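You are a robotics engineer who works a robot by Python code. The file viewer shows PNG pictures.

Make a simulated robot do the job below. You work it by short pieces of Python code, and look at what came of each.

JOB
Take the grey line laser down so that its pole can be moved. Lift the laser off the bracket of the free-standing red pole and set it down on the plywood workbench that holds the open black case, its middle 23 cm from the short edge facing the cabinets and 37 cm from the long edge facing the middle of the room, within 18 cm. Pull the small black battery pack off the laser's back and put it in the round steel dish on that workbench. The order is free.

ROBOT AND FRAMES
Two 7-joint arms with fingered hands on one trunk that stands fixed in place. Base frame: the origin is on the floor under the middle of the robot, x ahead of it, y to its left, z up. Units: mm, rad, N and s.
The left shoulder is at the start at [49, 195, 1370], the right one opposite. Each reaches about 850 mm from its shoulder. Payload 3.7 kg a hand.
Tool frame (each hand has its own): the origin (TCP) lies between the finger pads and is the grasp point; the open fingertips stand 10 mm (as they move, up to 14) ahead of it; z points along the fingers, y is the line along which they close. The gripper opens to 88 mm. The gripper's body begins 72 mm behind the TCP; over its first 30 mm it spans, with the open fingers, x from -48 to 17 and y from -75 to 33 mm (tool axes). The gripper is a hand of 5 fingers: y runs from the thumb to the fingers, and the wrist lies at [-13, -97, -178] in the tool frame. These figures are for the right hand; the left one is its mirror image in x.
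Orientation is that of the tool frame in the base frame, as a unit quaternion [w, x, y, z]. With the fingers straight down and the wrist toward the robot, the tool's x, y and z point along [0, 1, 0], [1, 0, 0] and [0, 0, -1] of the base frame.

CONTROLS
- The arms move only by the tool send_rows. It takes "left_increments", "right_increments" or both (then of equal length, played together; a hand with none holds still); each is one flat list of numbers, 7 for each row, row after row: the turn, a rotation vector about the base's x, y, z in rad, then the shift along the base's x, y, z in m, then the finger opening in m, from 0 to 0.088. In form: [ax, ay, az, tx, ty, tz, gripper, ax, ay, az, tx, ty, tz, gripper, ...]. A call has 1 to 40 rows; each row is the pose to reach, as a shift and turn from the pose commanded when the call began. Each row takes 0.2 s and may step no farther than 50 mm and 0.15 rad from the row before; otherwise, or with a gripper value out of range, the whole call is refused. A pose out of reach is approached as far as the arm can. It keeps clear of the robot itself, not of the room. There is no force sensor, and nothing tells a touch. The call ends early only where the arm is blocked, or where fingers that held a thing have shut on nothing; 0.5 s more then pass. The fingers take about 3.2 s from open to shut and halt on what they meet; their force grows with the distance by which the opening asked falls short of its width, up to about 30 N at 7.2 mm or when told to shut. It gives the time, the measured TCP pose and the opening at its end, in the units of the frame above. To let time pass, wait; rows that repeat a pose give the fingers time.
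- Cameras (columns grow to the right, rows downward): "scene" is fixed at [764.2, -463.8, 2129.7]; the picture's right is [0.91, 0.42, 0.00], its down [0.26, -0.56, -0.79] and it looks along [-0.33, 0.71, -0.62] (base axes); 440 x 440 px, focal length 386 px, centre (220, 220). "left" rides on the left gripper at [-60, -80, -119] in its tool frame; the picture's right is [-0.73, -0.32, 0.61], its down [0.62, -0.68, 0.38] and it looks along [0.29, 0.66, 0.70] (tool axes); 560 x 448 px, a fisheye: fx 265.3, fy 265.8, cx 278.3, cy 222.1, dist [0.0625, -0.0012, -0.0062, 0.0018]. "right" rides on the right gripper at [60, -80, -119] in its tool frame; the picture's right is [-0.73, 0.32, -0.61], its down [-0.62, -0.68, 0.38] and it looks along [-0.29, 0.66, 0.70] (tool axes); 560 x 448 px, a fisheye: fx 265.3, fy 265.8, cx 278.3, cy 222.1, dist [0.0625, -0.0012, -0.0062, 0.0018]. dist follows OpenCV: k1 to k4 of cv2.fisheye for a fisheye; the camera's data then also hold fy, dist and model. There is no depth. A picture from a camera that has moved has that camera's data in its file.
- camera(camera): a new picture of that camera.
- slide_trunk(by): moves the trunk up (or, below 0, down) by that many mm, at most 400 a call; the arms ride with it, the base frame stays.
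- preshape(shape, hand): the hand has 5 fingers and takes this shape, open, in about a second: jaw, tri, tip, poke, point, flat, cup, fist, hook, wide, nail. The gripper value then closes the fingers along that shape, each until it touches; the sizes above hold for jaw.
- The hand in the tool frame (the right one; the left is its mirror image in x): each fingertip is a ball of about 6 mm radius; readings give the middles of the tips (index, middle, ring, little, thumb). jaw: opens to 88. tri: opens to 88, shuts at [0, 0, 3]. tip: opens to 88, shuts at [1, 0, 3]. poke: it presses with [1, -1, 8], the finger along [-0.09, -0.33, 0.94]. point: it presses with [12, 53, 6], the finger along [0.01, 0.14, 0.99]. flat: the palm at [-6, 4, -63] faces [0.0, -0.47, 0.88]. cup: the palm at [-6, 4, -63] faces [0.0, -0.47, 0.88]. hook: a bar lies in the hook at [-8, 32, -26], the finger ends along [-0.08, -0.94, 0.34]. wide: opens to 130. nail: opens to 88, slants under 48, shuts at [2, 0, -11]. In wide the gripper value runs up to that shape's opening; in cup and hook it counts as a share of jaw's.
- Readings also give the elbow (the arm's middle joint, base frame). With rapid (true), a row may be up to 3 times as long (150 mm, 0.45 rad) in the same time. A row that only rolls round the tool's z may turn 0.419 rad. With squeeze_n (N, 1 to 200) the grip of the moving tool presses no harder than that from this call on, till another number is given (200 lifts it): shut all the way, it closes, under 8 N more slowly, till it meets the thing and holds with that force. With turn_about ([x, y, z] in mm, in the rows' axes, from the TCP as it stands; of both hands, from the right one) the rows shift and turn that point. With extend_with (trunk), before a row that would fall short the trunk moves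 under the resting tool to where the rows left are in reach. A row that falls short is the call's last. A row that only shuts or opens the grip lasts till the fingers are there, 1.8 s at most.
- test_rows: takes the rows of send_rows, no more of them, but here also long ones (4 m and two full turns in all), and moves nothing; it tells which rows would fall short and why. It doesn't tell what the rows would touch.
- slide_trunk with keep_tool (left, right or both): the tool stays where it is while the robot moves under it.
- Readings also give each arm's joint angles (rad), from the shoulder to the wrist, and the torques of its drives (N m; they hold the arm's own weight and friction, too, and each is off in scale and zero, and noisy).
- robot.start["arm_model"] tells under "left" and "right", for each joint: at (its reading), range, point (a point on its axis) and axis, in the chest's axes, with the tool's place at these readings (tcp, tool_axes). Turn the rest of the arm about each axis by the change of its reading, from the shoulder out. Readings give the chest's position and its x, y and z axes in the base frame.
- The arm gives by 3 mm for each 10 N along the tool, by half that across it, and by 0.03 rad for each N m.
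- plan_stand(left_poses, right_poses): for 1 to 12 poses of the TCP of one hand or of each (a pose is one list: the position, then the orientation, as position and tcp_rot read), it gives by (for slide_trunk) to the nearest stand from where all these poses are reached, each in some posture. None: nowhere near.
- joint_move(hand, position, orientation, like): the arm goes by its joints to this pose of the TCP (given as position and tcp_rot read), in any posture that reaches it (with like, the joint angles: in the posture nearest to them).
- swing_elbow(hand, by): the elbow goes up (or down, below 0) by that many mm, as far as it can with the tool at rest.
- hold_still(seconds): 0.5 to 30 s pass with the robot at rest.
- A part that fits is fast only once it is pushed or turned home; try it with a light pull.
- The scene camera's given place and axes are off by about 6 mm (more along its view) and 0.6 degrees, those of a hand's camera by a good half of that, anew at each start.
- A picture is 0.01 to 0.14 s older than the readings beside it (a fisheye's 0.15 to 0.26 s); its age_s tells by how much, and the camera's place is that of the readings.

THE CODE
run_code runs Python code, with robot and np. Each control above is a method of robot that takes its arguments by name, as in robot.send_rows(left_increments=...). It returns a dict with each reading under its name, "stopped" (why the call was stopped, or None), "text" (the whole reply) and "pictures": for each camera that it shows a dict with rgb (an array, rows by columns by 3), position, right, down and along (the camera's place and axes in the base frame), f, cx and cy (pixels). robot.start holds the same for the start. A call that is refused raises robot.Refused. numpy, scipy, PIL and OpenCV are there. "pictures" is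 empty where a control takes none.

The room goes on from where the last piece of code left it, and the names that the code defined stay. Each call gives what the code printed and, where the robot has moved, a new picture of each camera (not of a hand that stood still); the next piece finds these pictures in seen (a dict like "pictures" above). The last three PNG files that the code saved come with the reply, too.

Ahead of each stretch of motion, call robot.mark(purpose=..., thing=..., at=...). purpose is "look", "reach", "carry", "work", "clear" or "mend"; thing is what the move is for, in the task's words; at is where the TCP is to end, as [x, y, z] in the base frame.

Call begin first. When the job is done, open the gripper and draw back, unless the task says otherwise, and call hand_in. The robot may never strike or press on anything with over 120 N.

Request:
begin()

```text
The code runs in /workdir/runs/start0.
time_s: 0.0
left_position: [199.9, 305.3, 1725.1]
left_tcp_rot: [0.001, 0.707, 0.707, 0.001]
left_gripper_width: 87.7
left_shape: jaw
left_fingertips: [[-5.5, 48.6, 1.9], [9.4, 49.6, 3.2], [23.2, 51.0, 0.4], [36.6, 48.0, -15.9], [-0.3, -49.5, 1.2]]
left_joint angles: [0.335, 2.442, 0.766, 1.278, 2.344, -1.991, 0.36]
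left_joint torques: [-0.53, 7.36, 1.77, -2.95, -0.11, 0.43, 0.08]
left_elbow: [-18.2, 392.5, 1631.2]
right_position: [532.1, -194.4, 1462.0]
right_tcp_rot: [0.0, 0.707, 0.707, -0.001]
right_gripper_width: 87.4
right_shape: jaw
right_fingertips: [[4.5, 49.1, 1.8], [-8.8, 49.3, 3.1], [-23.1, 49.9, -0.6], [-36.4, 48.4, -16.1], [0.7, -50.2, 0.7]]
right_joint angles: [2.307, 0.822, -1.752, 1.684, 1.621, -1.452, 0.855]
right_joint torques: [14.19, -3.27, 7.78, -4.02, -0.32, 0.23, 0.02]
right_elbow: [235.7, -419.1, 1533.9]
trunk travel left (down, up): [-385.0, 31.0]
chest position: [28.7, 0.3, 1369.5]
chest axes: [[1.0, 0.0, 0.0034], [0.0, 1.0, 0.0], [-0.0034, 0.0, 1.0]]
at 0 s; pictures: scene, right, left
```

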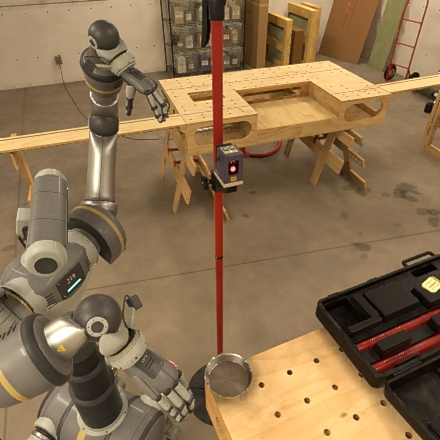

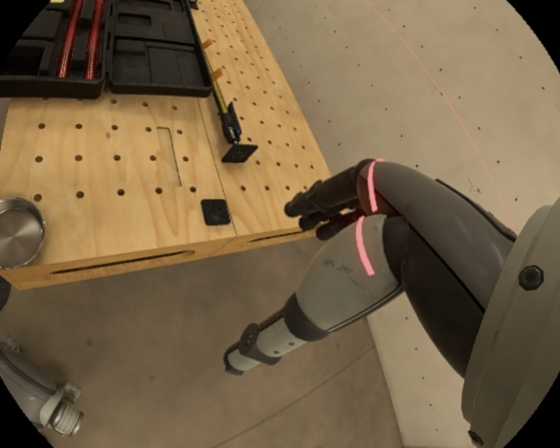

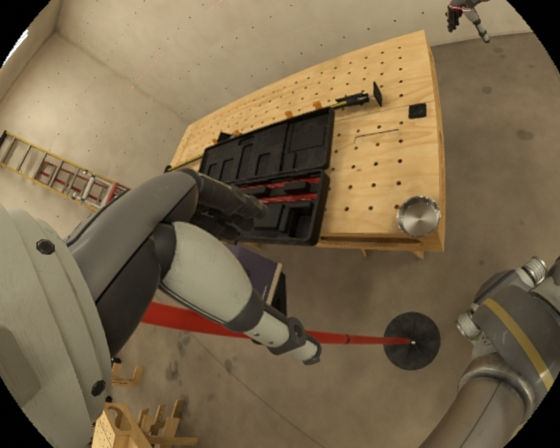

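```python
from PIL import Image
import cv2, json
print(robot.start.keys())
print(robot.start['text'])
print(robot.start['arm_model'])
P0=robot.start['pictures']
for k,v in P0.items():
    print(k,{a:(b if a!='rgb' else b.shape) for a,b in v.items()})
def crop(p,box,s,name):
    im=Image.fromarray(p['rgb']).crop(box)
    im=im.resize((int(im.width*s),int(im.height*s)),Image.BICUBIC); im.save(name)
crop(P0['scene'],(185,125,270,210),10,'a.png')
crop(P0['scene'],(0,0,440,440),2.3,'b.png')
crop(P0['left'],(0,0,560,448),2,'c.png')
```

```text
dict_keys(['stopped', 'text', 'time_s', 'left_position', 'left_tcp_rot', 'left_gripper_width', 'left_shape', 'left_fingertips', 'left_joint angles', 'left_joint torques', 'left_elbow', 'right_position', 'right_tcp_rot', 'right_gripper_width', 'right_shape', 'right_fingertips', 'right_joint angles', 'right_joint torques', 'right_elbow', 'trunk travel left (down, up)', 'chest position', 'chest axes', 'pictures', 'arm_model'])
time_s: 0.0
left_position: [199.9, 305.3, 1725.1]
left_tcp_rot: [0.001, 0.707, 0.707, 0.001]
left_gripper_width: 87.7
left_shape: jaw
left_fingertips: [[-5.5, 48.6, 1.9], [9.4, 49.6, 3.2], [23.2, 51.0, 0.4], [36.6, 48.0, -15.9], [-0.3, -49.5, 1.2]]
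left_joint angles: [0.335, 2.442, 0.766, 1.278, 2.344, -1.991, 0.36]
left_joint torques: [-0.53, 7.36, 1.77, -2.95, -0.11, 0.43, 0.08]
left_elbow: [-18.2, 392.5, 1631.2]
right_position: [532.1, -194.4, 1462.0]
right_tcp_rot: [0.0, 0.707, 0.707, -0.001]
right_gripper_width: 87.4
right_shape: jaw
right_fingertips: [[4.5, 49.1, 1.8], [-8.8, 49.3, 3.1], [-23.1, 49.9, -0.6], [-36.4, 48.4, -16.1], [0.7, -50.2, 0.7]]
right_joint angles: [2.307, 0.822, -1.752, 1.684, 1.621, -1.452, 0.855]
right_joint torques: [14.19, -3.27, 7.78, -4.02, -0.32, 0.23, 0.02]
right_elbow: [235.7, -419.1, 1533.9]
trunk travel left (down, up): [-385.0, 31.0]
chest position: [28.7, 0.3, 1369.5]
chest axes: [[1.0, 0.0, 0.0034], [0.0, 1.0, 0.0], [-0.0034, 0.0, 1.0]]
{'left': {'at': [0.33423, 2.44119, 0.76637, 1.27706, 2.34363, -1.99072, 0.35901], 'range': [[-1.15192, 2.96706], [-0.40143, 2.56563], [-2.56563, 2.56563], [0.03491, 2.51327], [-2.86234, 2.86234], [-2.00713, 2.00713], [-3.00197, 3.00197]], 'point': [[20.0, 125.0, 0.0], [20.0, 195.0, 0.0], [-5.1, 259.3, 72.1], [-47.5, 393.6, 260.1], [-16.2, 385.2, 357.7], [75.4, 318.1, 533.0], [108.4, 318.1, 489.1]], 'axis': [[0.0, -1.0, 0.0], [0.9446, 0.0, 0.3281], [0.2509, -0.6445, -0.7223], [0.8074, 0.5509, -0.2111], [-0.4385, 0.3209, -0.8395], [-0.2812, -0.9362, -0.211], [-0.6008, 0.0002, 0.7994]], 'slides': [False, False, False, False, False, False, False], 'tcp': [172.0, 305.5, 355.1], 'tool_axes': [[0.0003, 1.0, -0.0001], [1.0, -0.0003, -0.0013], [-0.0013, -0.0001, -1.0]]}, 'right': {'at': [2.30645, 0.82135, -1.75266, 1.68442, 1.62176, -1.45142, 0.85556], 'range': [[-1.15192, 2.96706], [-0.40143, 2.56563], [-2.56563, 2.56563], [0.03491, 2.51327], [-2.86234, 2.86234], [-2.00713, 2.00713], [-3.00197, 3.00197]], 'point': [[20.0, -125.0, 0.0], [20.0, -195.0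, 0.0], [70.4, -268.1, 45.6], [207.7, -418.5, 162.6], [283.4, -364.5, 206.4], [407.4, -208.1, 268.1], [440.3, -208.1, 224.0]], 'axis': [[0.0, -1.0, 0.0], [0.6711, 0.0, -0.7414], [0.5051, -0.732, 0.4572], [-0.5619, 0.1232, 0.818], [0.5936, 0.7487, 0.2951], [0.6039, -0.6568, 0.4515], [0.5988, 0.0, -0.8009]], 'slides': [False, False, False, False, False, False, False], 'tcp': [503.6, -195.4, 89.9], 'tool_axes': [[0.001, 1.0, 0.0008], [1.0, -0.001, -0.0038], [-0.0038, 0.0008, -1.0]]}}
scene {'position': array([ 764.2, -463.8, 2129.7]), 'right': array([0.9074, 0.4204, 0.    ]), 'down': array([ 0.2601, -0.5615, -0.7855]), 'along': array([-0.3302,  0.7127, -0.6189]), 'f': 385.6, 'cx': 220.0, 'cy': 220.0, 'age_s': 0.117, 'rgb': (440, 440, 3)}
right {'position': array([ 452.3, -137.7, 1581.3]), 'right': array([ 0.3232, -0.7269,  0.6059]), 'down': array([-0.6827, -0.6225, -0.3827]), 'along': array([ 0.6553, -0.29  , -0.6974]), 'f': 265.3, 'cx': 278.3, 'cy': 222.1, 'fy': 265.8, 'dist': array([ 0.0625, -0.0012, -0.0062,  0.0018]), 'model': 'fisheye', 'age_s': 0.16, 'rgb': (448, 560, 3)}
left {'position': array([ 119. ,  246.8, 1844.2]), 'right': array([-0.3224, -0.7261, -0.6073]), 'down': array([-0.6802,  0.6239, -0.3848]), 'along': array([ 0.6584,  0.289 , -0.695 ]), 'f': 265.3, 'cx': 278.3, 'cy': 222.1, 'fy': 265.8, 'dist': array([ 0.0625, -0.0012, -0.0062,  0.0018]), 'model': 'fisheye', 'age_s': 0.161, 'rgb': (448, 560, 3)}
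at 0 s; pictures: a.png, b.png, c.png
```

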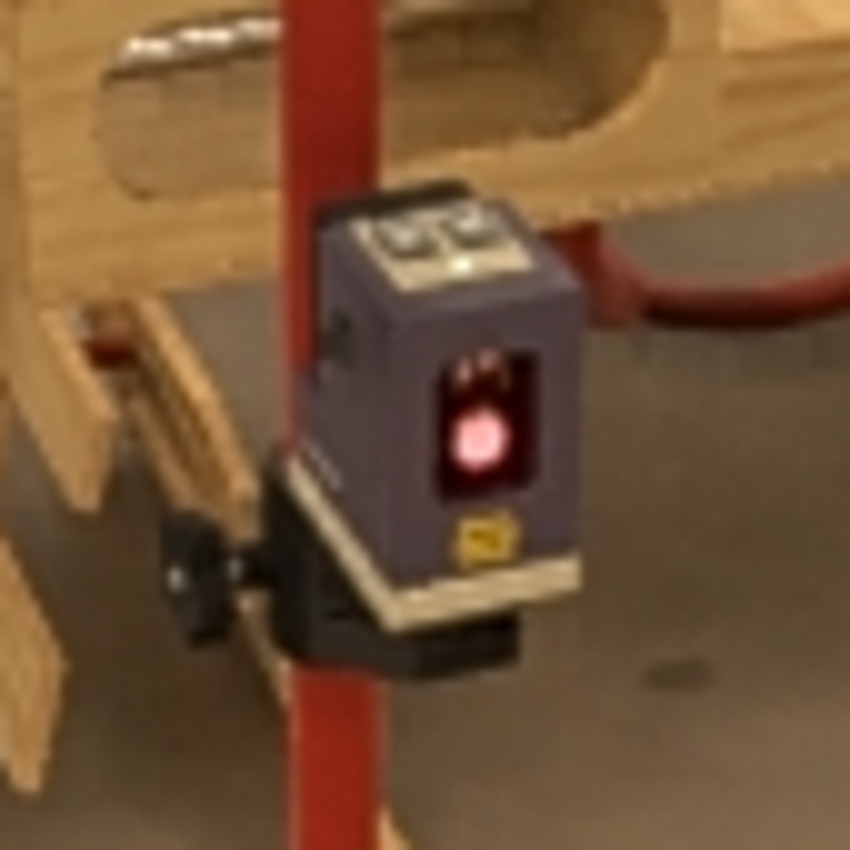

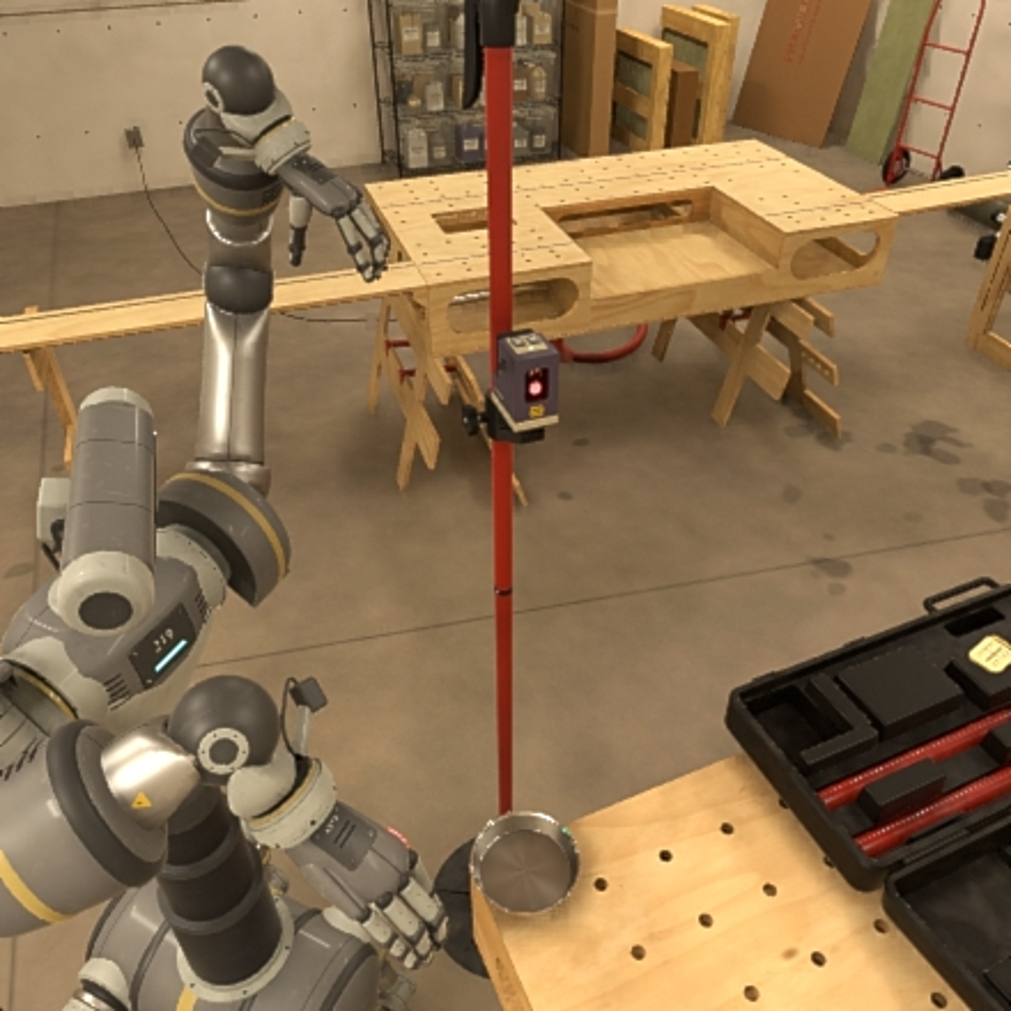

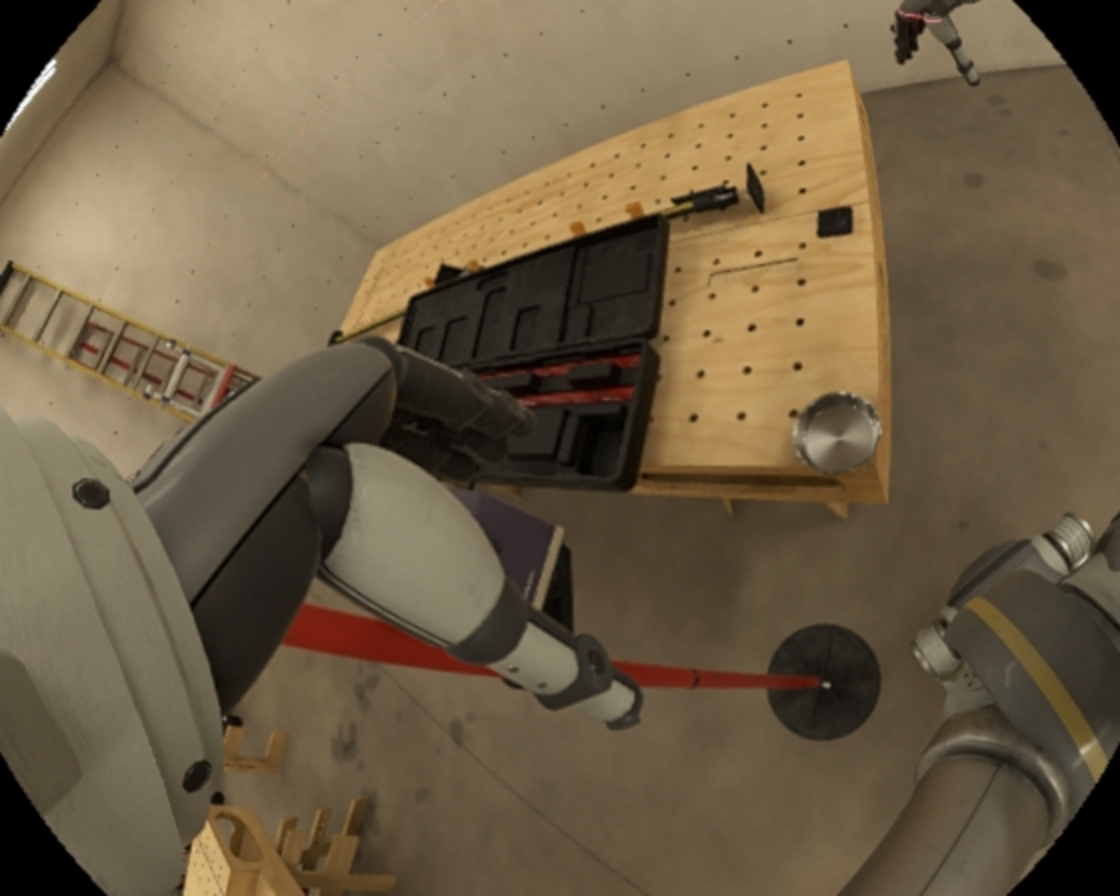

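```python
from scipy.spatial.transform import Rotation as Rot
from PIL import ImageDraw
np.set_printoptions(precision=3,suppress=True,linewidth=160)
def ray(p,u,v):
    if p.get('model')=='fisheye':
        x=(u-p['cx'])/p['f']; y=(v-p['cy'])/p['fy']; td=np.hypot(x,y); k=p['dist']; t=td
        for _ in range(30):
            fv=t*(1+k[0]*t**2+k[1]*t**4+k[2]*t**6+k[3]*t**8)-td
            t-=fv/(1+3*k[0]*t**2+5*k[1]*t**4+7*k[2]*t**6+9*k[3]*t**8)
        s=np.sin(t)/max(td,1e-9); d=np.array([x*s,y*s,np.cos(t)])
    else:
        d=np.array([(u-p['cx'])/p['f'],(v-p['cy'])/p['f'],1.])
    d=d[0]*np.array(p['right'])+d[1]*np.array(p['down'])+d[2]*np.array(p['along'])
    return np.array(p['position'],float),d/np.linalg.norm(d)
def proj(p,X):
    X=np.atleast_2d(X)-p['position']
    x=X@p['right'];y=X@p['down'];z=X@p['along']
    if p.get('model')=='fisheye':
        r=np.hypot(x,y);t=np.arctan2(r,z);k=p['dist']
        td=t*(1+k[0]*t**2+k[1]*t**4+k[2]*t**6+k[3]*t**8)
        return np.c_[p['cx']+p['f']*td*x/np.maximum(r,1e-9),p['cy']+p['fy']*td*y/np.maximum(r,1e-9)]
    return np.c_[p['cx']+p['f']*x/z,p['cy']+p['f']*y/z]
def tri(*obs):
    A=np.zeros((3,3));b=np.zeros(3);rs=[ray(*o) for o in obs]
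    for o,d in rs:
        M=np.eye(3)-np.outer(d,d);A+=M;b+=M@o
    X=np.linalg.solve(A,b)
    return X,[round(float(np.linalg.norm(np.cross(X-o,d))),1) for o,d in rs]
def onz(p,u,v,z):
    o,d=ray(p,u,v);return o+d*(z-o[2])/d[2]
def gcrop(p,box,s,name,step=10,gain=1.,gamma=1.,pts=None,lines=None):
    a=np.clip(255*(gain*p['rgb'].astype(float)/255)**gamma,0,255).astype(np.uint8)
    im=Image.fromarray(a).crop(box)
    im=im.resize((int(im.width*s),int(im.height*s)),Image.BICUBIC);d=ImageDraw.Draw(im)
    for u in range(-(-box[0]//step)*step,box[2],step):
        x=(u+.5-box[0])*s;d.line([x,0,x,8],fill='cyan');d.text((x+2,8),str(u),fill='cyan')
    for v in range(-(-box[1]//step)*step,box[3],step):
        y=(v+.5-box[1])*s;d.line([0,y,8,y],fill='cyan');d.text((10,y-4),str(v),fill='cyan')
    if pts is not None:
        for u,v in proj(p,pts):
            x=(u+.5-box[0])*s;y=(v+.5-box[1])*s;d.ellipse([x-2,y-2,x+2,y+2],outline='lime')
    if lines is not None:
        for a_,b_ in lines:
            q=(proj(p,np.linspace(a_,b_,12))+.5-np.array(box[:2]))*s
            d.line([tuple(t) for t in q],fill='lime')
    im.save(name)
S,L,R_=P0['scene'],P0['left'],P0['right']
print('pole foot',onz(L,413,342,15))
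print('pole ring',tri((S,219,257),(L,347.5,339)))
print('dish',tri((S,228,375),(L,418.5,216),(R_,10,232)))
print('laser front-left-bottom corner',tri((S,185+39.5-.5,125+63-.5),(L,281.5,263.5)))
print('black square',tri((L,417,110.5),(R_,215,212)))
gcrop(L,(200,220,330,370),7,'a.png',gamma=.7)
gcrop(R_,(0,0,360,310),3,'b.png',step=20)
gcrop(L,(300,20,460,270),4.4,'c.png',step=20)
```

```text
pole foot [293.53  523.958  15.   ]
pole ring (array([ 299.221,  525.483, 1082.618]), [2.5, 2.5])
dish (array([ 514.242,  129.55 , 1004.033]), [3.5, 4.0, 7.1])
laser front-left-bottom corner (array([ 369.594,  419.105, 1493.202]), [1.7, 1.7])
black square (array([ 911.871, -202.807,  960.557]), [7.0, 7.0])
at 0 s; pictures: a.png, b.png, c.png
```

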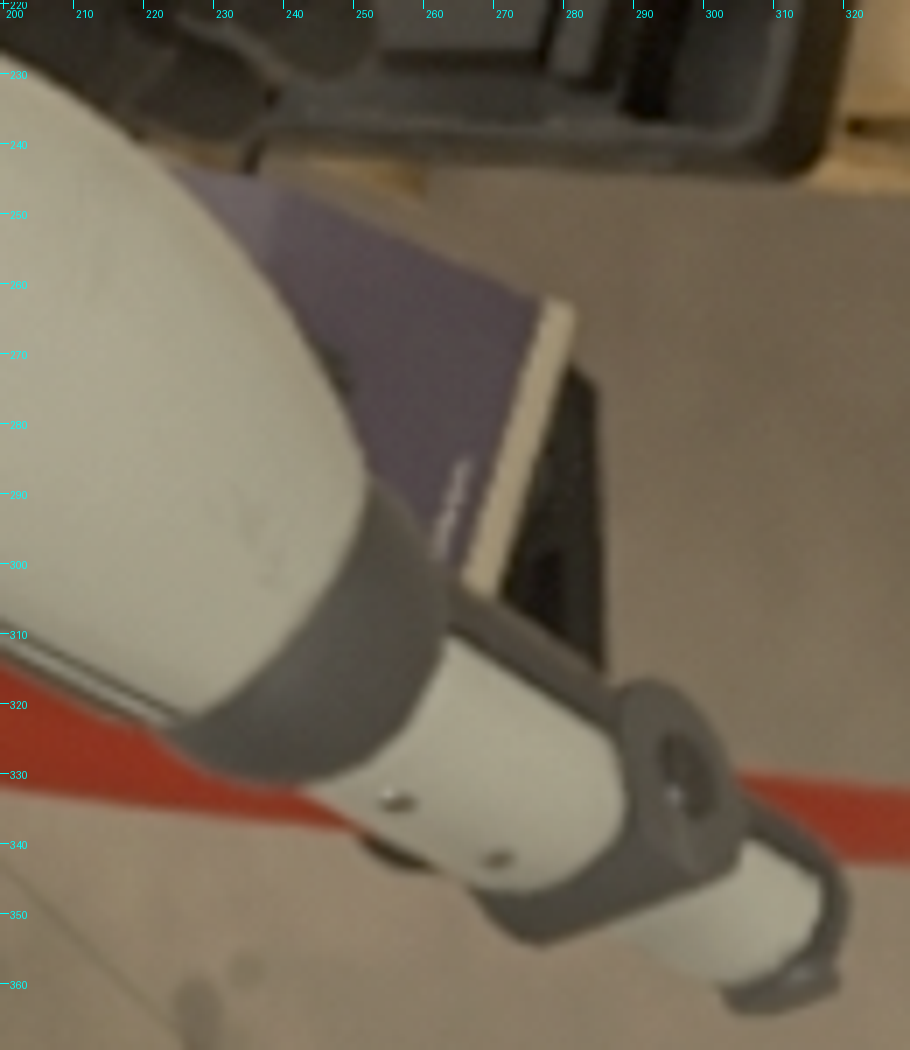

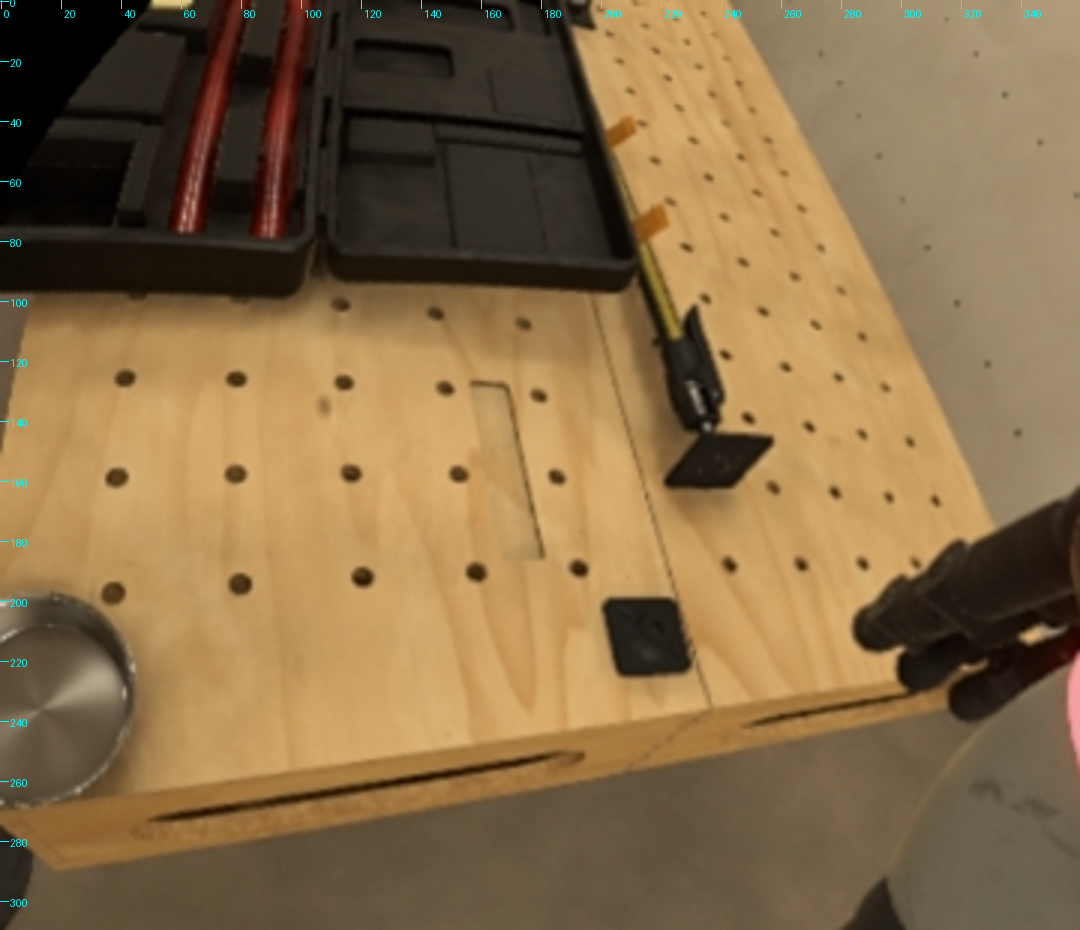

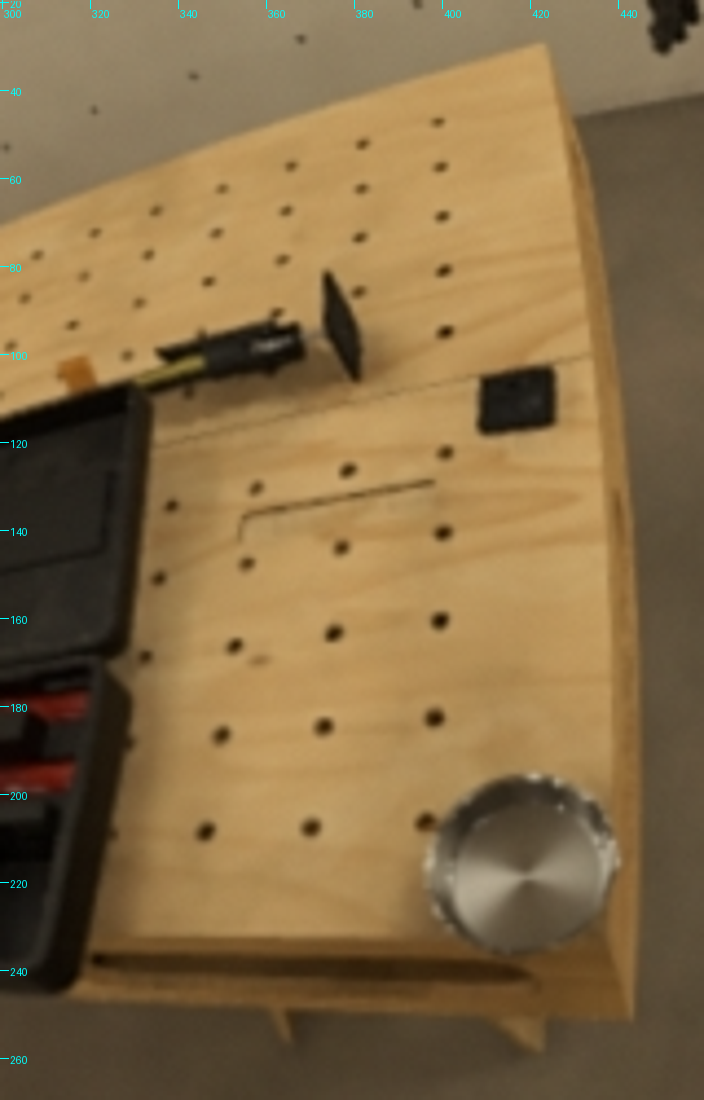

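```python
def dark(p,u,v,r=4):
    g=p['rgb'].astype(float).mean(2)
    for _ in range(3):
        u0,v0=int(round(u)),int(round(v));w=g[v0-r:v0+r+1,u0-r:u0+r+1]
        b=np.percentile(w,75);m=np.clip(b-w-0.25*(b-w.min()),0,None)
        yy,xx=np.mgrid[v0-r:v0+r+1,u0-r:u0+r+1];u,v=(m*xx).sum()/m.sum(),(m*yy).sum()/m.sum()
    return u,v
# hole (i along long dir from short edge, j from long edge)
hl={(0,1):(435,718),(0,2):(440,621),(0,3):(443,533),(0,4):(446,452),(1,0):(311,827),(1,1):(324,726),(1,2):(334,633),(1,3):(342,548),(1,4):(348,470),(2,0):(205,832),(2,1):(221,735),(2,2):(234,646),(2,3):(247,563),(2,4):(256,488)}
hl={k:dark(L,300+v[0]/4.4-.5,20+v[1]/4.4-.5,3) for k,v in hl.items()}
hr={(0,0):(113,593),(0,1):(240,584),(0,2):(363,577),(0,3):(476,572),(0,4):(579,568),(1,0):(116,478),(1,1):(236,474),(1,2):(351,473),(1,3):(459,474),(1,4):(557,477),(2,0):(125,378),(2,1):(236,379),(2,2):(344,383),(2,3):(445,388),(2,4):(539,396)}
hr={k:dark(R_,v[0]/3-.5,v[1]/3-.5,5) for k,v in hr.items()}
hs={(0,0):(600,884),(1,0):(665,855),(2,0):(727,828),(0,1):(638,953),(1,1):(706,920),(2,1):(769,889),(1,2):(751,993),(2,2):(818,958)}
hs={k:dark(S,v[0]/2.3-.5,v[1]/2.3-.5,4) for k,v in hs.items()}
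H={}
for k in hl:
    H[k],e=tri((L,*hl[k]),(R_,*hr[k]));print(k,H[k],e, tri((L,*hl[k]),(S,*hs[k])) if k in hs else '')
gcrop(S,(195,135,255,205),14,'a.png',step=5,gamma=.75)
gcrop(S,(180,310,340,440),6,'b.png',step=10)
```

```text
(0, 1) [694.233  92.539 960.166] [5.9, 5.9] (array([690.624,  96.814, 974.962]), [0.3, 0.3])
(0, 2) [770.631  24.559 960.051] [6.3, 6.3] 
(0, 3) [848.03  -43.207 958.138] [6.3, 6.3] 
(0, 4) [ 925.402 -111.999  956.898] [6.0, 6.0] 
(1, 0) [688.111 238.147 960.55 ] [6.1, 6.1] (array([683.834, 240.095, 976.888]), [0.5, 0.5])
(1, 1) [763.944 170.216 960.19 ] [6.0, 6.0] (array([758.26 , 173.17 , 977.102]), [0.3, 0.3])
(1, 2) [841.579 102.548 957.991] [6.1, 6.1] (array([833.079, 106.876, 977.434]), [0.1, 0.1])
(1, 3) [918.246  34.413 958.445] [6.3, 6.3] 
(1, 4) [996.505 -33.594 955.665] [6.1, 6.1] 
(2, 0) [757.851 315.757 960.171] [6.1, 6.1] (array([751.563, 316.336, 978.606]), [0.0, 0.0])
(2, 1) [834.41  248.418 959.223] [6.2, 6.2] (array([826.151, 250.123, 979.03 ]), [0.2, 0.2])
(2, 2) [911.817 180.843 957.798] [6.2, 6.2] (array([901.223, 183.516, 978.614]), [0.1, 0.1])
(2, 3) [989.042 112.751 956.644] [5.9, 5.9] 
(2, 4) [1068.788   44.746  953.629] [6.1, 6.1]
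at 0 s; pictures: a.png, b.png
```

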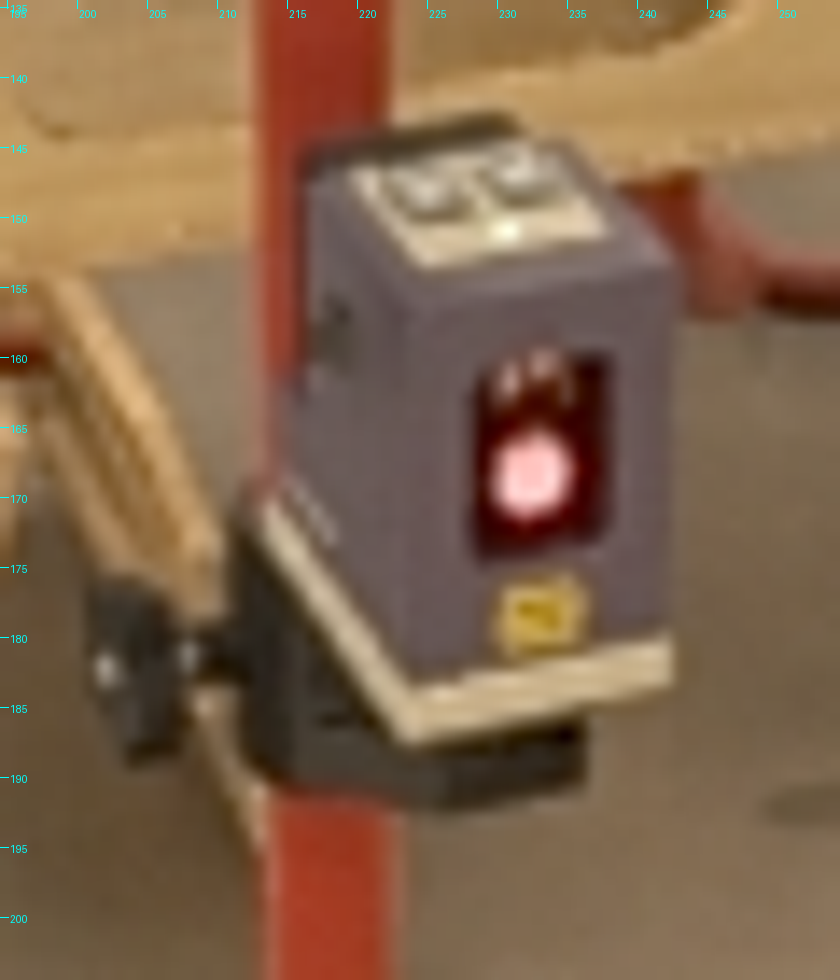

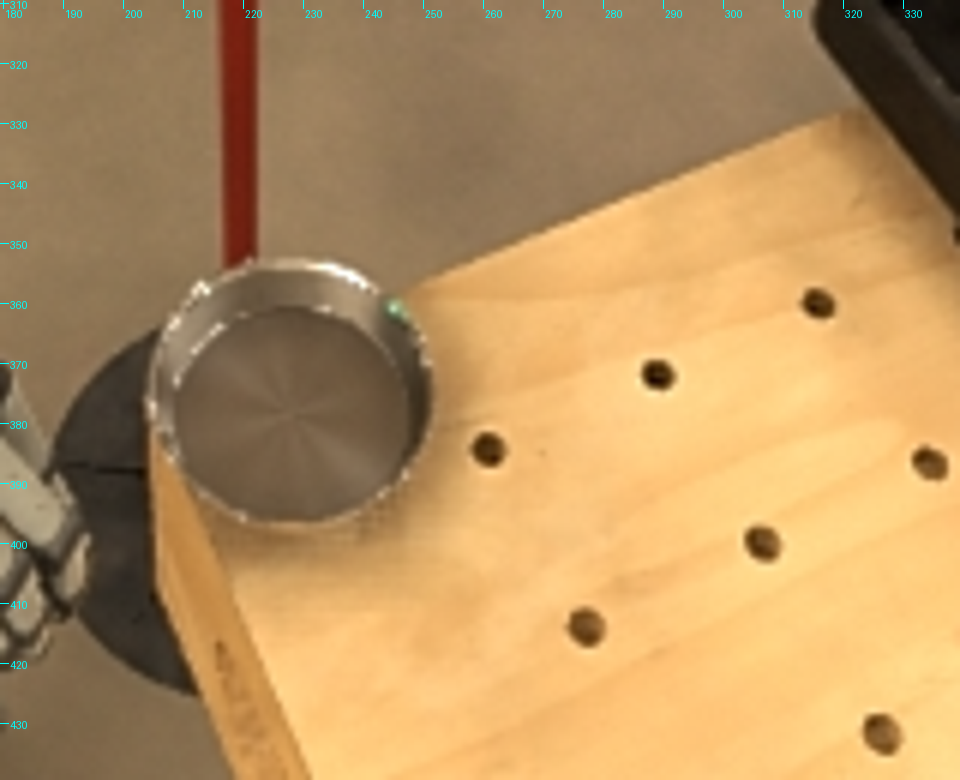

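```python
def Rq(q): return Rot.from_quat([q[1],q[2],q[3],q[0]]).as_matrix()
def qR(R):
    q=Rot.from_matrix(R).as_quat();return [float(q[3]),float(q[0]),float(q[1]),float(q[2])]
def pose(r,h): return np.array(r[h+'_position'],float),Rq(r[h+'_tcp_rot'])
def tips(r,h):
    p,R=pose(r,h);return p+np.array(r[h+'_fingertips'])@R.T
st=robot.start
def montage(names,out,horizontal=True):
    ims=[Image.open(n) for n in names]
    if horizontal:
        W=sum(i.width for i in ims);Hh=max(i.height for i in ims)
    else:
        W=max(i.width for i in ims);Hh=sum(i.height for i in ims)
    m=Image.new('RGB',(W,Hh));o=0
    for i in ims:
        m.paste(i,(o,0) if horizontal else (0,o));o+=i.width if horizontal else i.height
    m.save(out)
gcrop(S,(115,85,180,130),9,'t1.bmp',pts=tips(st,'left'),step=5)
gcrop(S,(150,380,205,430),9,'t2.bmp',pts=tips(st,'right'),step=5,gamma=.7)
montage(['t1.bmp','t2.bmp'],'a.png')
gcrop(L,(435,0,500,50),8,'t1.bmp',pts=tips(st,'right'),step=5)
gcrop(L,(200,180,335,375),4,'t2.bmp',pts=tips(st,'left'),step=10,gamma=.6)
montage(['t1.bmp','t2.bmp'],'b.png')
gcrop(R_,(210,170,360,390),4,'c.png',pts=tips(st,'right'),step=10,gamma=.6)
```

```text
at 0 s; pictures: a.png, b.png, c.png
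```

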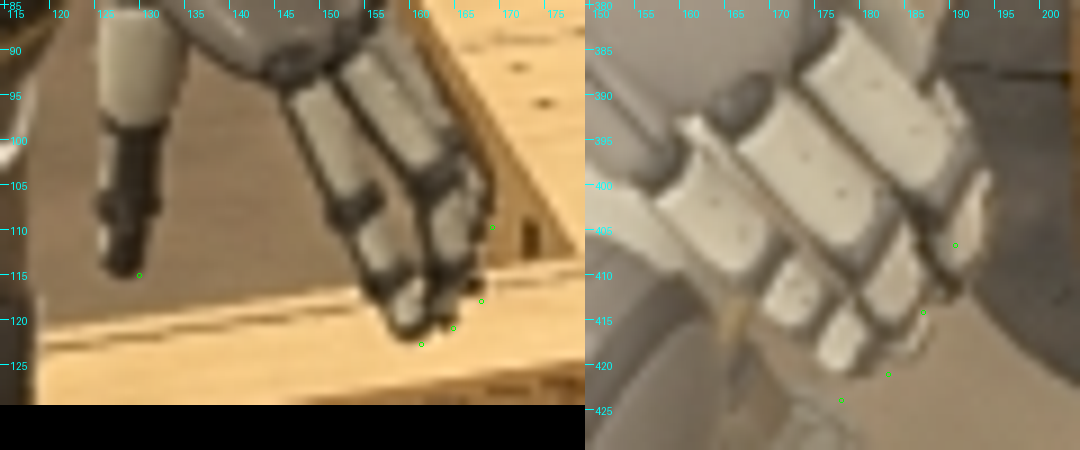

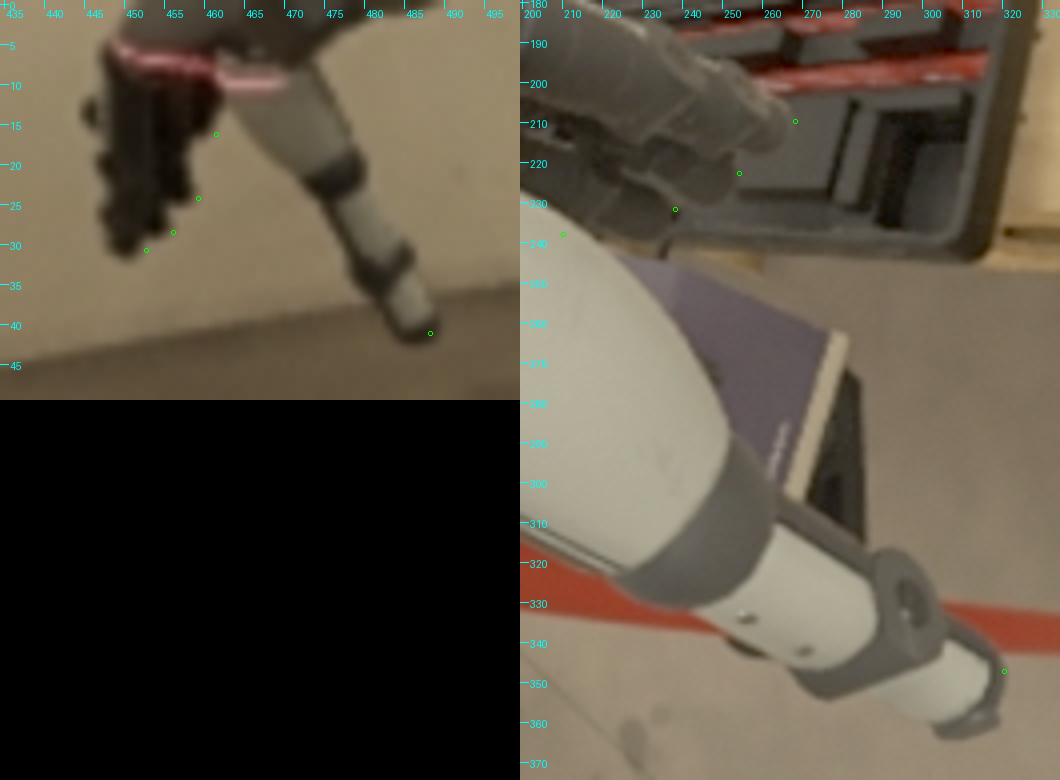

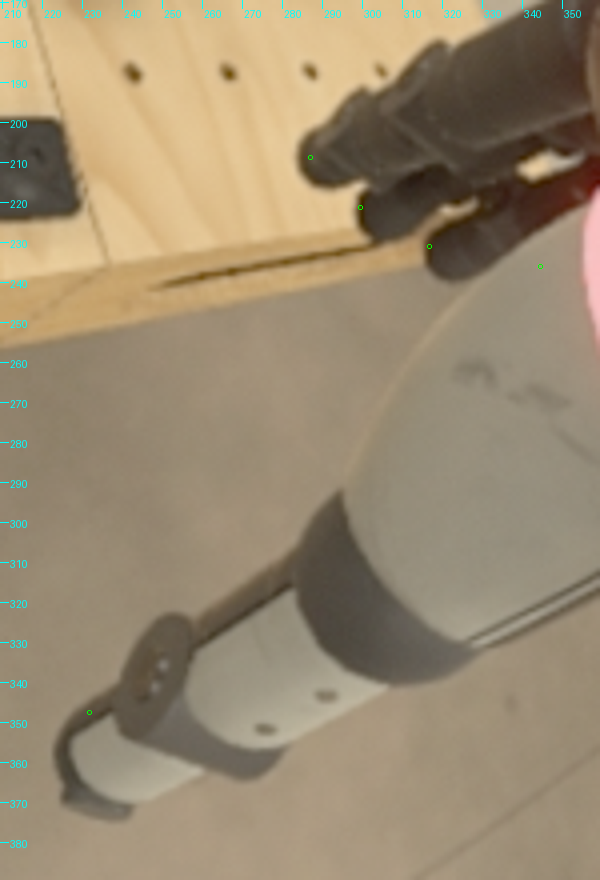

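```python
from scipy.optimize import least_squares
def corr(p,c):
    M=np.c_[p['right'],p['down'],p['along']];q=dict(p)
    q['position']=p['position']+M@c[:3];M2=M@Rot.from_rotvec(c[3:]).as_matrix()
    q['right'],q['down'],q['along']=M2.T;return q
tl,tr=tips(st,'left'),tips(st,'right')
def res0(x):
    s,l,r=corr(S,x[:6]),corr(L,x[6:12]),corr(R_,x[12:18])
    ox,oy,oz,a,sp=x[18:23]
    e1=np.array([np.cos(a),np.sin(a),0]);e2=np.array([np.sin(a),-np.cos(a),0])
    out=[x[:3]/5,x[3:6]/.008,x[6:9]/3,x[9:12]/.006,x[12:15]/3,x[15:18]/.006,[(sp-101.6)/1.]]
    for p,h in((s,hs),(l,hl),(r,hr)):
        X=np.array([np.array([ox,oy,oz])+sp*(k[0]*e1+k[1]*e2) for k in h])
        out.append(((proj(p,X)-np.array(list(h.values())))/.4).ravel())
    out.append(((proj(s,tl[[4,0]])-[(128.3,112.6),(159.6,120)])/.8).ravel())
    out.append(((proj(l,tr[[4,0]])-[(485.3,40.3),(449.5,29.6)])/.8).ravel())
    px,py,pz=x[23:26]
    out.append(((proj(s,[px,py,pz])-(218.7,257))/.7).ravel())
    out.append(((proj(l,[px,py,pz])-(347.5,339))/.7).ravel())
    out.append(((proj(l,[px,py,20])-(412,341))/1.5).ravel())
    return np.concatenate(out)
x0=np.r_[np.zeros(18),617,160,970,.84,101.6,297,525,1080]
sol=least_squares(res0,x0,x_scale='jac');X0=sol.x;print(X0,sol.cost)
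print(np.sqrt(np.diag(np.linalg.inv(sol.jac.T@sol.jac))))
CAL={'scene':X0[:6],'left':X0[6:12],'right':X0[12:18]}
Sc,Lc,Rc=corr(S,CAL['scene']),corr(L,CAL['left']),corr(R_,CAL['right'])
zb=X0[20]
c,e=tri((Sc,223.7,187.5),(Lc,281.6,264));print('FLB',c,e)
print('FRB',onz(Sc,242.6,183.3,c[2]),'BLB',onz(Sc,213,172,c[2]),'left edge in L',onz(Lc,270,304.5,c[2]))
t,e=tri((Sc,223.7,156.5),(Lc,239,246));print('FLT',t,e)
print('dish floor',tri((Sc,227.7,378.5),(Lc,419.3,218.5),(Rc,14,235.5)))
print('rim ctr',tri((Sc,227.8,374.5),(Lc,417.8,215.5)))
for uv in[(423,29.5),(433.5,100),(438,190),(325,232.5),(400,232.5),(188,125)]:print(uv,onz(Lc,*uv,zb))
```

```text
[   3.738    1.989   -0.807   -0.007   -0.003    0.013    2.518    1.556    1.744   -0.001    0.011    0.       0.203   -3.606   -1.932   -0.005    0.003
   -0.005  612.953  156.075  960.642    0.842  101.888  295.262  521.363 1066.982] 28.275965803653268
[3.815 4.06  3.832 0.004 0.004 0.003 2.337 2.304 2.33  0.003 0.003 0.003 2.389 2.387 2.292 0.003 0.003 0.003 2.569 2.314 4.355 0.003 0.554 2.944 4.71  6.601]
FLB [ 370.091  418.59  1481.006] [1.6, 1.6]
FRB [ 413.475  460.097 1481.006] BLB [ 302.627  483.228 1481.006] left edge in L [ 318.593  471.766 1481.006]
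FLT [ 369.586  420.975 1585.58 ] [1.8, 1.8]
dish floor (array([512.652, 123.395, 973.927]), [1.0, 0.6, 0.4])
rim ctr (array([513.065, 123.522, 998.181]), [1.2, 1.2])
(423, 29.5) [1340.081 -701.852  960.642]
(433.5, 100) [ 889.82  -297.071  960.642]
(438, 190) [556.791   2.49  960.642]
(325, 232.5) [726.242 435.685 960.642]
(400, 232.5) [523.987 205.32  960.642]
(188, 125) [2878.409 1051.243  960.642]
at 0 s; pictures: none, as the robot has not moved
```

```python
from scipy.spatial.transform import Slerp
cur=robot.start
def Rfront(yaw_deg,tilt_deg,left=False):
    # tool z has heading yaw and dips by tilt; y is level, index finger up
    a,t=np.radians(yaw_deg),np.radians(tilt_deg)
    z=np.array([np.cos(a)*np.cos(t),np.sin(a)*np.cos(t),-np.sin(t)]);y=np.array([np.sin(a),-np.cos(a),0])*(-1 if left else 1)
    return np.c_[np.cross(y,z),y,z]
def path(h,wps,n=None,v=40,w=.12,g0=None,ease=True,start=None):
    p0,R0=start if start is not None else pose(cur,h)
    if g0 is None:g0=GR[h]
    Ps=[p0]+[np.array(q[0],float) for q in wps];Rs=[R0]+[q[1] for q in wps];Gs=[g0]+[q[2] for q in wps]
    d=[max(np.linalg.norm(Ps[i+1]-Ps[i])/v,Rot.from_matrix(Rs[i+1]@Rs[i].T).magnitude()/w,1e-3) for i in range(len(wps))]
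    T=np.r_[0,np.cumsum(d)]
    if n is None:n=max(1,int(np.ceil(T[-1]*(1.1 if ease else 1))))
    s=np.arange(1,n+1)/n
    if ease and n>3:
        vel=np.minimum(1,np.minimum(np.arange(1,n+1),np.arange(n,0,-1))/2.5);s=np.cumsum(vel)/vel.sum()
    s=np.clip(s*T[-1],0,T[-1])
    from scipy.interpolate import PchipInterpolator
    Pp=PchipInterpolator(T,np.array(Ps))(s);Rr=Slerp(T,Rot.from_matrix(np.array(Rs)))(s);G=np.interp(s,T,Gs)
    rows=np.c_[(Rr*Rot.from_matrix(R0).inv()).as_rotvec(),(Pp-p0)/1000,G/1000]
    return rows
GR={'left':88,'right':88}
fl=lambda r:[float(x) for x in np.ravel(r)]
fm=np.array([391.8,439.3,0]);bk=np.array([-.695,.719,0]);wd=np.array([.719,.695,0]);up=np.array([0,0,1.])
for tilt in(0,15,30):
    Rg=Rfront(134,tilt);g=fm+35*bk+1535*up
    rows=path('right',[(g-120*bk,Rg,88),(g,Rg,88),(g+40*up,Rg,88),(g+40*up-100*bk,Rg,88)])
    print(tilt,len(rows),robot.test_rows(right_increments=fl(rows))['text'])
for yaw in(30,50,70):
    print(yaw,robot.plan_stand(right_poses=[[850,55,1020]+qR(Rfront(yaw,15))])['text'])
```

```text
0 24 right hand would fall short: row 19, 20, 21, 22 (row 19: joint 2, 5 at its end (1 is at the shoulder); short by 39.0 mm and 0.0 rad; another posture of the arm reaches the last pose; with extend_with the robot looks for a place from which the rows are in reach)
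right fingertips at the last pose, as now bent (base frame): [[471.0, 427.0, 1579.0], [471.0, 428.0, 1565.0], [473.0, 426.0, 1551.0], [483.0, 413.0, 1538.0], [400.0, 358.0, 1575.0]]
15 24 right hand would fall short: row 18, 19, 20, 21, 22, 23, 24 (row 18: joint 2, 5 at its end (1 is at the shoulder); short by 36.0 mm and 0.0 rad; no clear posture reaches the last pose from here; it does with the tool turned by [0.175, 0.087, -0.175] rad about the base axes; with extend_with the robot looks for a place from which the rows are in reach)
right fingertips at the last pose, as now bent (base frame): [[470.0, 428.0, 1579.0], [473.0, 427.0, 1565.0], [477.0, 422.0, 1552.0], [489.0, 407.0, 1544.0], [400.0, 358.0, 1574.0]]
30 24 right hand would fall short: row 17, 18, 19, 20, 21, 22, 23, 24 (row 17: joint 2 at its end (1 is at the shoulder); short by 33.0 mm and 0.017 rad; no clear posture reaches the last pose from here; it does with the tool turned by [0.401, 0.122, -0.314] rad about the base axes; with extend_with the robot looks for a place from which the rows are in reach)
right fingertips at the last pose, as now bent (base frame): [[470.0, 429.0, 1578.0], [474.0, 425.0, 1565.0], [481.0, 418.0, 1555.0], [494.0, 402.0, 1551.0], [401.0, 358.0, 1574.0]]
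30 by: -300.0
50 by: -300.0
70 by: -300.0
at 0 s; pictures: scene
```

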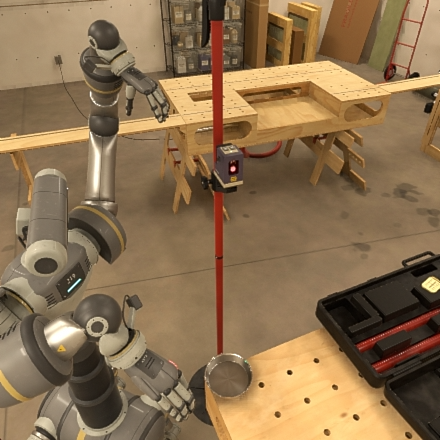

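```python
AM=robot.start['arm_model']
def chest(r=None):
    r=r or cur;return np.array(r['chest position'],float),np.array(r['chest axes'],float).T
def rodr(a,t):
    K=np.array([[0,-a[2],a[1]],[a[2],0,-a[0]],[-a[1],a[0],0]]);return np.eye(3)+np.sin(t)*K+(1-np.cos(t))*K@K
def fk(h,q,ch=None,jac=False):
    m=AM[h];cp,cR=ch or chest();R=cR.copy();t=cp.copy();pts=[];axs=[]
    for i in range(7):
        a=np.array(m['axis'][i]);a/=np.linalg.norm(a);p=np.array(m['point'][i]);pts.append(R@p+t);axs.append(R@a)
        Ri=rodr(a,q[i]-m['at'][i]);t=t+R@(p-Ri@p);R=R@Ri
    p=R@np.array(m['tcp'])+t;Rt=R@np.array(m['tool_axes']).T;pts=np.array(pts);axs=np.array(axs)
    if jac:return p,Rt,pts,np.r_[np.cross(axs,p-pts).T/300,axs.T]
    return p,Rt,pts
def ik(h,p,R,q0,ch=None,it=80):
    rg=np.array(AM[h]['range']);q=np.array(q0,float)
    for _ in range(it):
        pp,RR,_,J=fk(h,q,ch,True);e=np.r_[(p-pp)/300,Rot.from_matrix(R@RR.T).as_rotvec()]
        if np.linalg.norm(e)<1e-3:break
        dq=J.T@np.linalg.solve(J@J.T+.003*np.eye(6),e);dq*=min(1,.4/np.abs(dq).max());q=np.clip(q+dq,rg[:,0],rg[:,1])
    return q,np.linalg.norm(e)*300
rng=np.random.default_rng(0)
def best(h,p,R,ch=None,n=40):
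    rg=np.array(AM[h]['range']);out=[]
    for i in range(n):
        q,e=ik(h,p,R,rng.uniform(rg[:,0],rg[:,1]),ch)
        if e<1:out.append((float(np.minimum(q-rg[:,0],rg[:,1]-q).min()),q))
    out.sort(key=lambda a:-a[0]);return out
for h in('left','right'):print(fk(h,cur[h+'_joint angles'])[0])
for tilt in(-10,0,15):
    for dz in(0,30):
        o=best('right',fm+35*bk+(1535+dz)*up,Rfront(134,tilt));print('R',tilt,dz,len(o),o[:1])
for tilt in(30,45,60,75,90):
    o=best('left',fm+35*bk+1555*up,Rfront(134,tilt));print('L',tilt,len(o),[(round(a,2),q,fk('left',q)[2][3]) for a,q in o[:2]])
    print('   near',ik('left',fm+35*bk+1555*up,Rfront(134,tilt),cur['left_joint angles']))
```

```text
[ 199.216  305.458 1725.13 ]
[ 532.013 -195.547 1461.683]
R -10 0 0 []
R -10 30 0 []
R 0 0 0 []
R 0 30 0 []
R 15 0 0 []
R 15 30 0 []
L 30 22 [(0.31, array([ 1.482, -0.092,  0.38 ,  1.723,  1.469,  1.591,  1.887]), array([ 382.261,  175.631, 1368.936])), (0.29, array([1.444, 0.023, 0.265, 1.723, 1.571, 1.721, 1.88 ]), array([ 382.255,  210.767, 1357.243]))]
   near (array([-0.093,  2.558,  0.282,  1.723,  1.44 , -1.884,  0.545]), np.float64(0.0034309908534229396))
L 45 19 [(0.24, array([ 1.591, -0.041,  0.4  ,  1.668,  1.544,  1.77 ,  1.987]), array([ 380.934,  193.197, 1405.15 ])), (0.09, array([ 1.548,  0.085,  0.269,  1.669, -1.476, -1.914, -1.15 ]), array([ 380.132,  231.415, 1391.896]))]
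   near (array([-0.029,  2.491,  0.315,  1.669,  1.545, -1.834,  0.62 ]), np.float64(0.17178390794664802))
L 60 14 [(0.16, array([ 1.858, -0.24 ,  0.765,  1.633,  1.351,  1.601,  2.123]), array([ 356.895,  136.238, 1484.367])), (0.07, array([-0.043,  2.282,  0.546,  1.633, -1.641,  1.935, -2.441]), array([  83.387,  437.3  , 1597.346]))]
   near (array([ 0.045,  2.414,  0.335,  1.632,  1.637, -1.779,  0.701]), np.float64(0.03920750221059837))
L 75 22 [(0.24, array([ 0.133,  2.324,  0.337,  1.618, -1.426,  1.715, -2.353]), array([  44.691,  431.25 , 1606.129])), (0.2, array([ 1.9  , -0.134,  0.733,  1.618, -1.639, -1.805, -0.94 ]), array([ 355.643,  170.563, 1499.281]))]
   near (array([ 0.131,  2.32 ,  0.343,  1.618,  1.712, -1.72 ,  0.789]), np.float64(0.021312989147641348))
L 90 17 [(0.34, array([ 0.231,  2.203,  0.348,  1.625,  1.76 , -1.665,  0.887]), array([  28.512,  457.678, 1575.479])), (0.23, array([ 0.153,  2.11 ,  0.519,  1.625,  1.665, -1.775,  0.902]), array([  45.87 ,  473.315, 1554.905]))]
   near (array([ 0.234,  2.208,  0.34 ,  1.625,  1.764, -1.659,  0.886]), np.float64(0.014650204583460108))
at 0 s; pictures: none, as the robot has not moved
```

```python
def onplane(p,u,v,o_,n):
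    o,d=ray(p,u,v);return o+d*((o_-o)@n)/(d@n)
FLB=np.array([370.1,418.6,1481])
loc=lambda X:np.array([(X-FLB)@bk,(X-FLB)@wd,X[2]-FLB[2]])
for nm,p,uv in[('spotS',Sc,(218.5,158)),('spotL',Lc,(248,272)),('top back',Sc,(216.6,148)),('shoulder',Sc,(214,162.5)),('text',Sc,(216.5,171)),('textL',Lc,(264,292))]:
    print(nm,loc(onplane(p,*uv,FLB,wd)))
for nm,uv in[('FLT',(223.5,156)),('FRT',(242.5,153)),('BRT',(235,144.3)),('BLT',(216.6,147.3)),('pad',(224.7,153.5)),('pad',(238,151)),('pad',(219.5,146.7)),('packL',(216.5,145)),('packR',(231,142.7))]:
    print(nm,loc(onz(Sc,*uv,1585)))
print('pole',loc(np.array([295.3,521.4,1500])))
for tilt in(60,75):
  for yaw in(60,90,110):
    for xy in([860,60],[790,70]):
        print(tilt,yaw,xy,robot.plan_stand(left_poses=[xy+[1035]+qR(Rfront(yaw,tilt))])['text'])
```

```text
spotS [47.36  -0.    74.274]
spotL [34.005  0.    73.846]
top back [63.332  0.    99.51 ]
shoulder [91.69  -0.    34.809]
text [68.704 -0.    17.034]
textL [56.214  0.    24.527]
FLT [  3.397   0.148 104.   ]
FRT [  0.465  57.275 104.   ]
BRT [ 57.676  56.329 104.   ]
BLT [ 59.431  -1.266 104.   ]
pad [ 15.841   8.319 104.   ]
pad [ 16.097  49.53  104.   ]
pad [ 59.903   7.986 104.   ]
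packL [ 73.125   3.155 104.   ]
packR [ 71.473  48.776 104.   ]
pole [125.899  17.665  19.   ]
60 60 [860, 60] by: -300.0
60 60 [790, 70] by: -300.0
60 90 [860, 60] by: -300.0
60 90 [790, 70] by: -300.0
60 110 [860, 60] by: None
60 110 [790, 70] by: -300.0
75 60 [860, 60] by: -300.0
75 60 [790, 70] by: -300.0
75 90 [860, 60] by: -300.0
75 90 [790, 70] by: -300.0
75 110 [860, 60] by: -300.0
75 110 [790, 70] by: -300.0
at 0 s; pictures: scene
```

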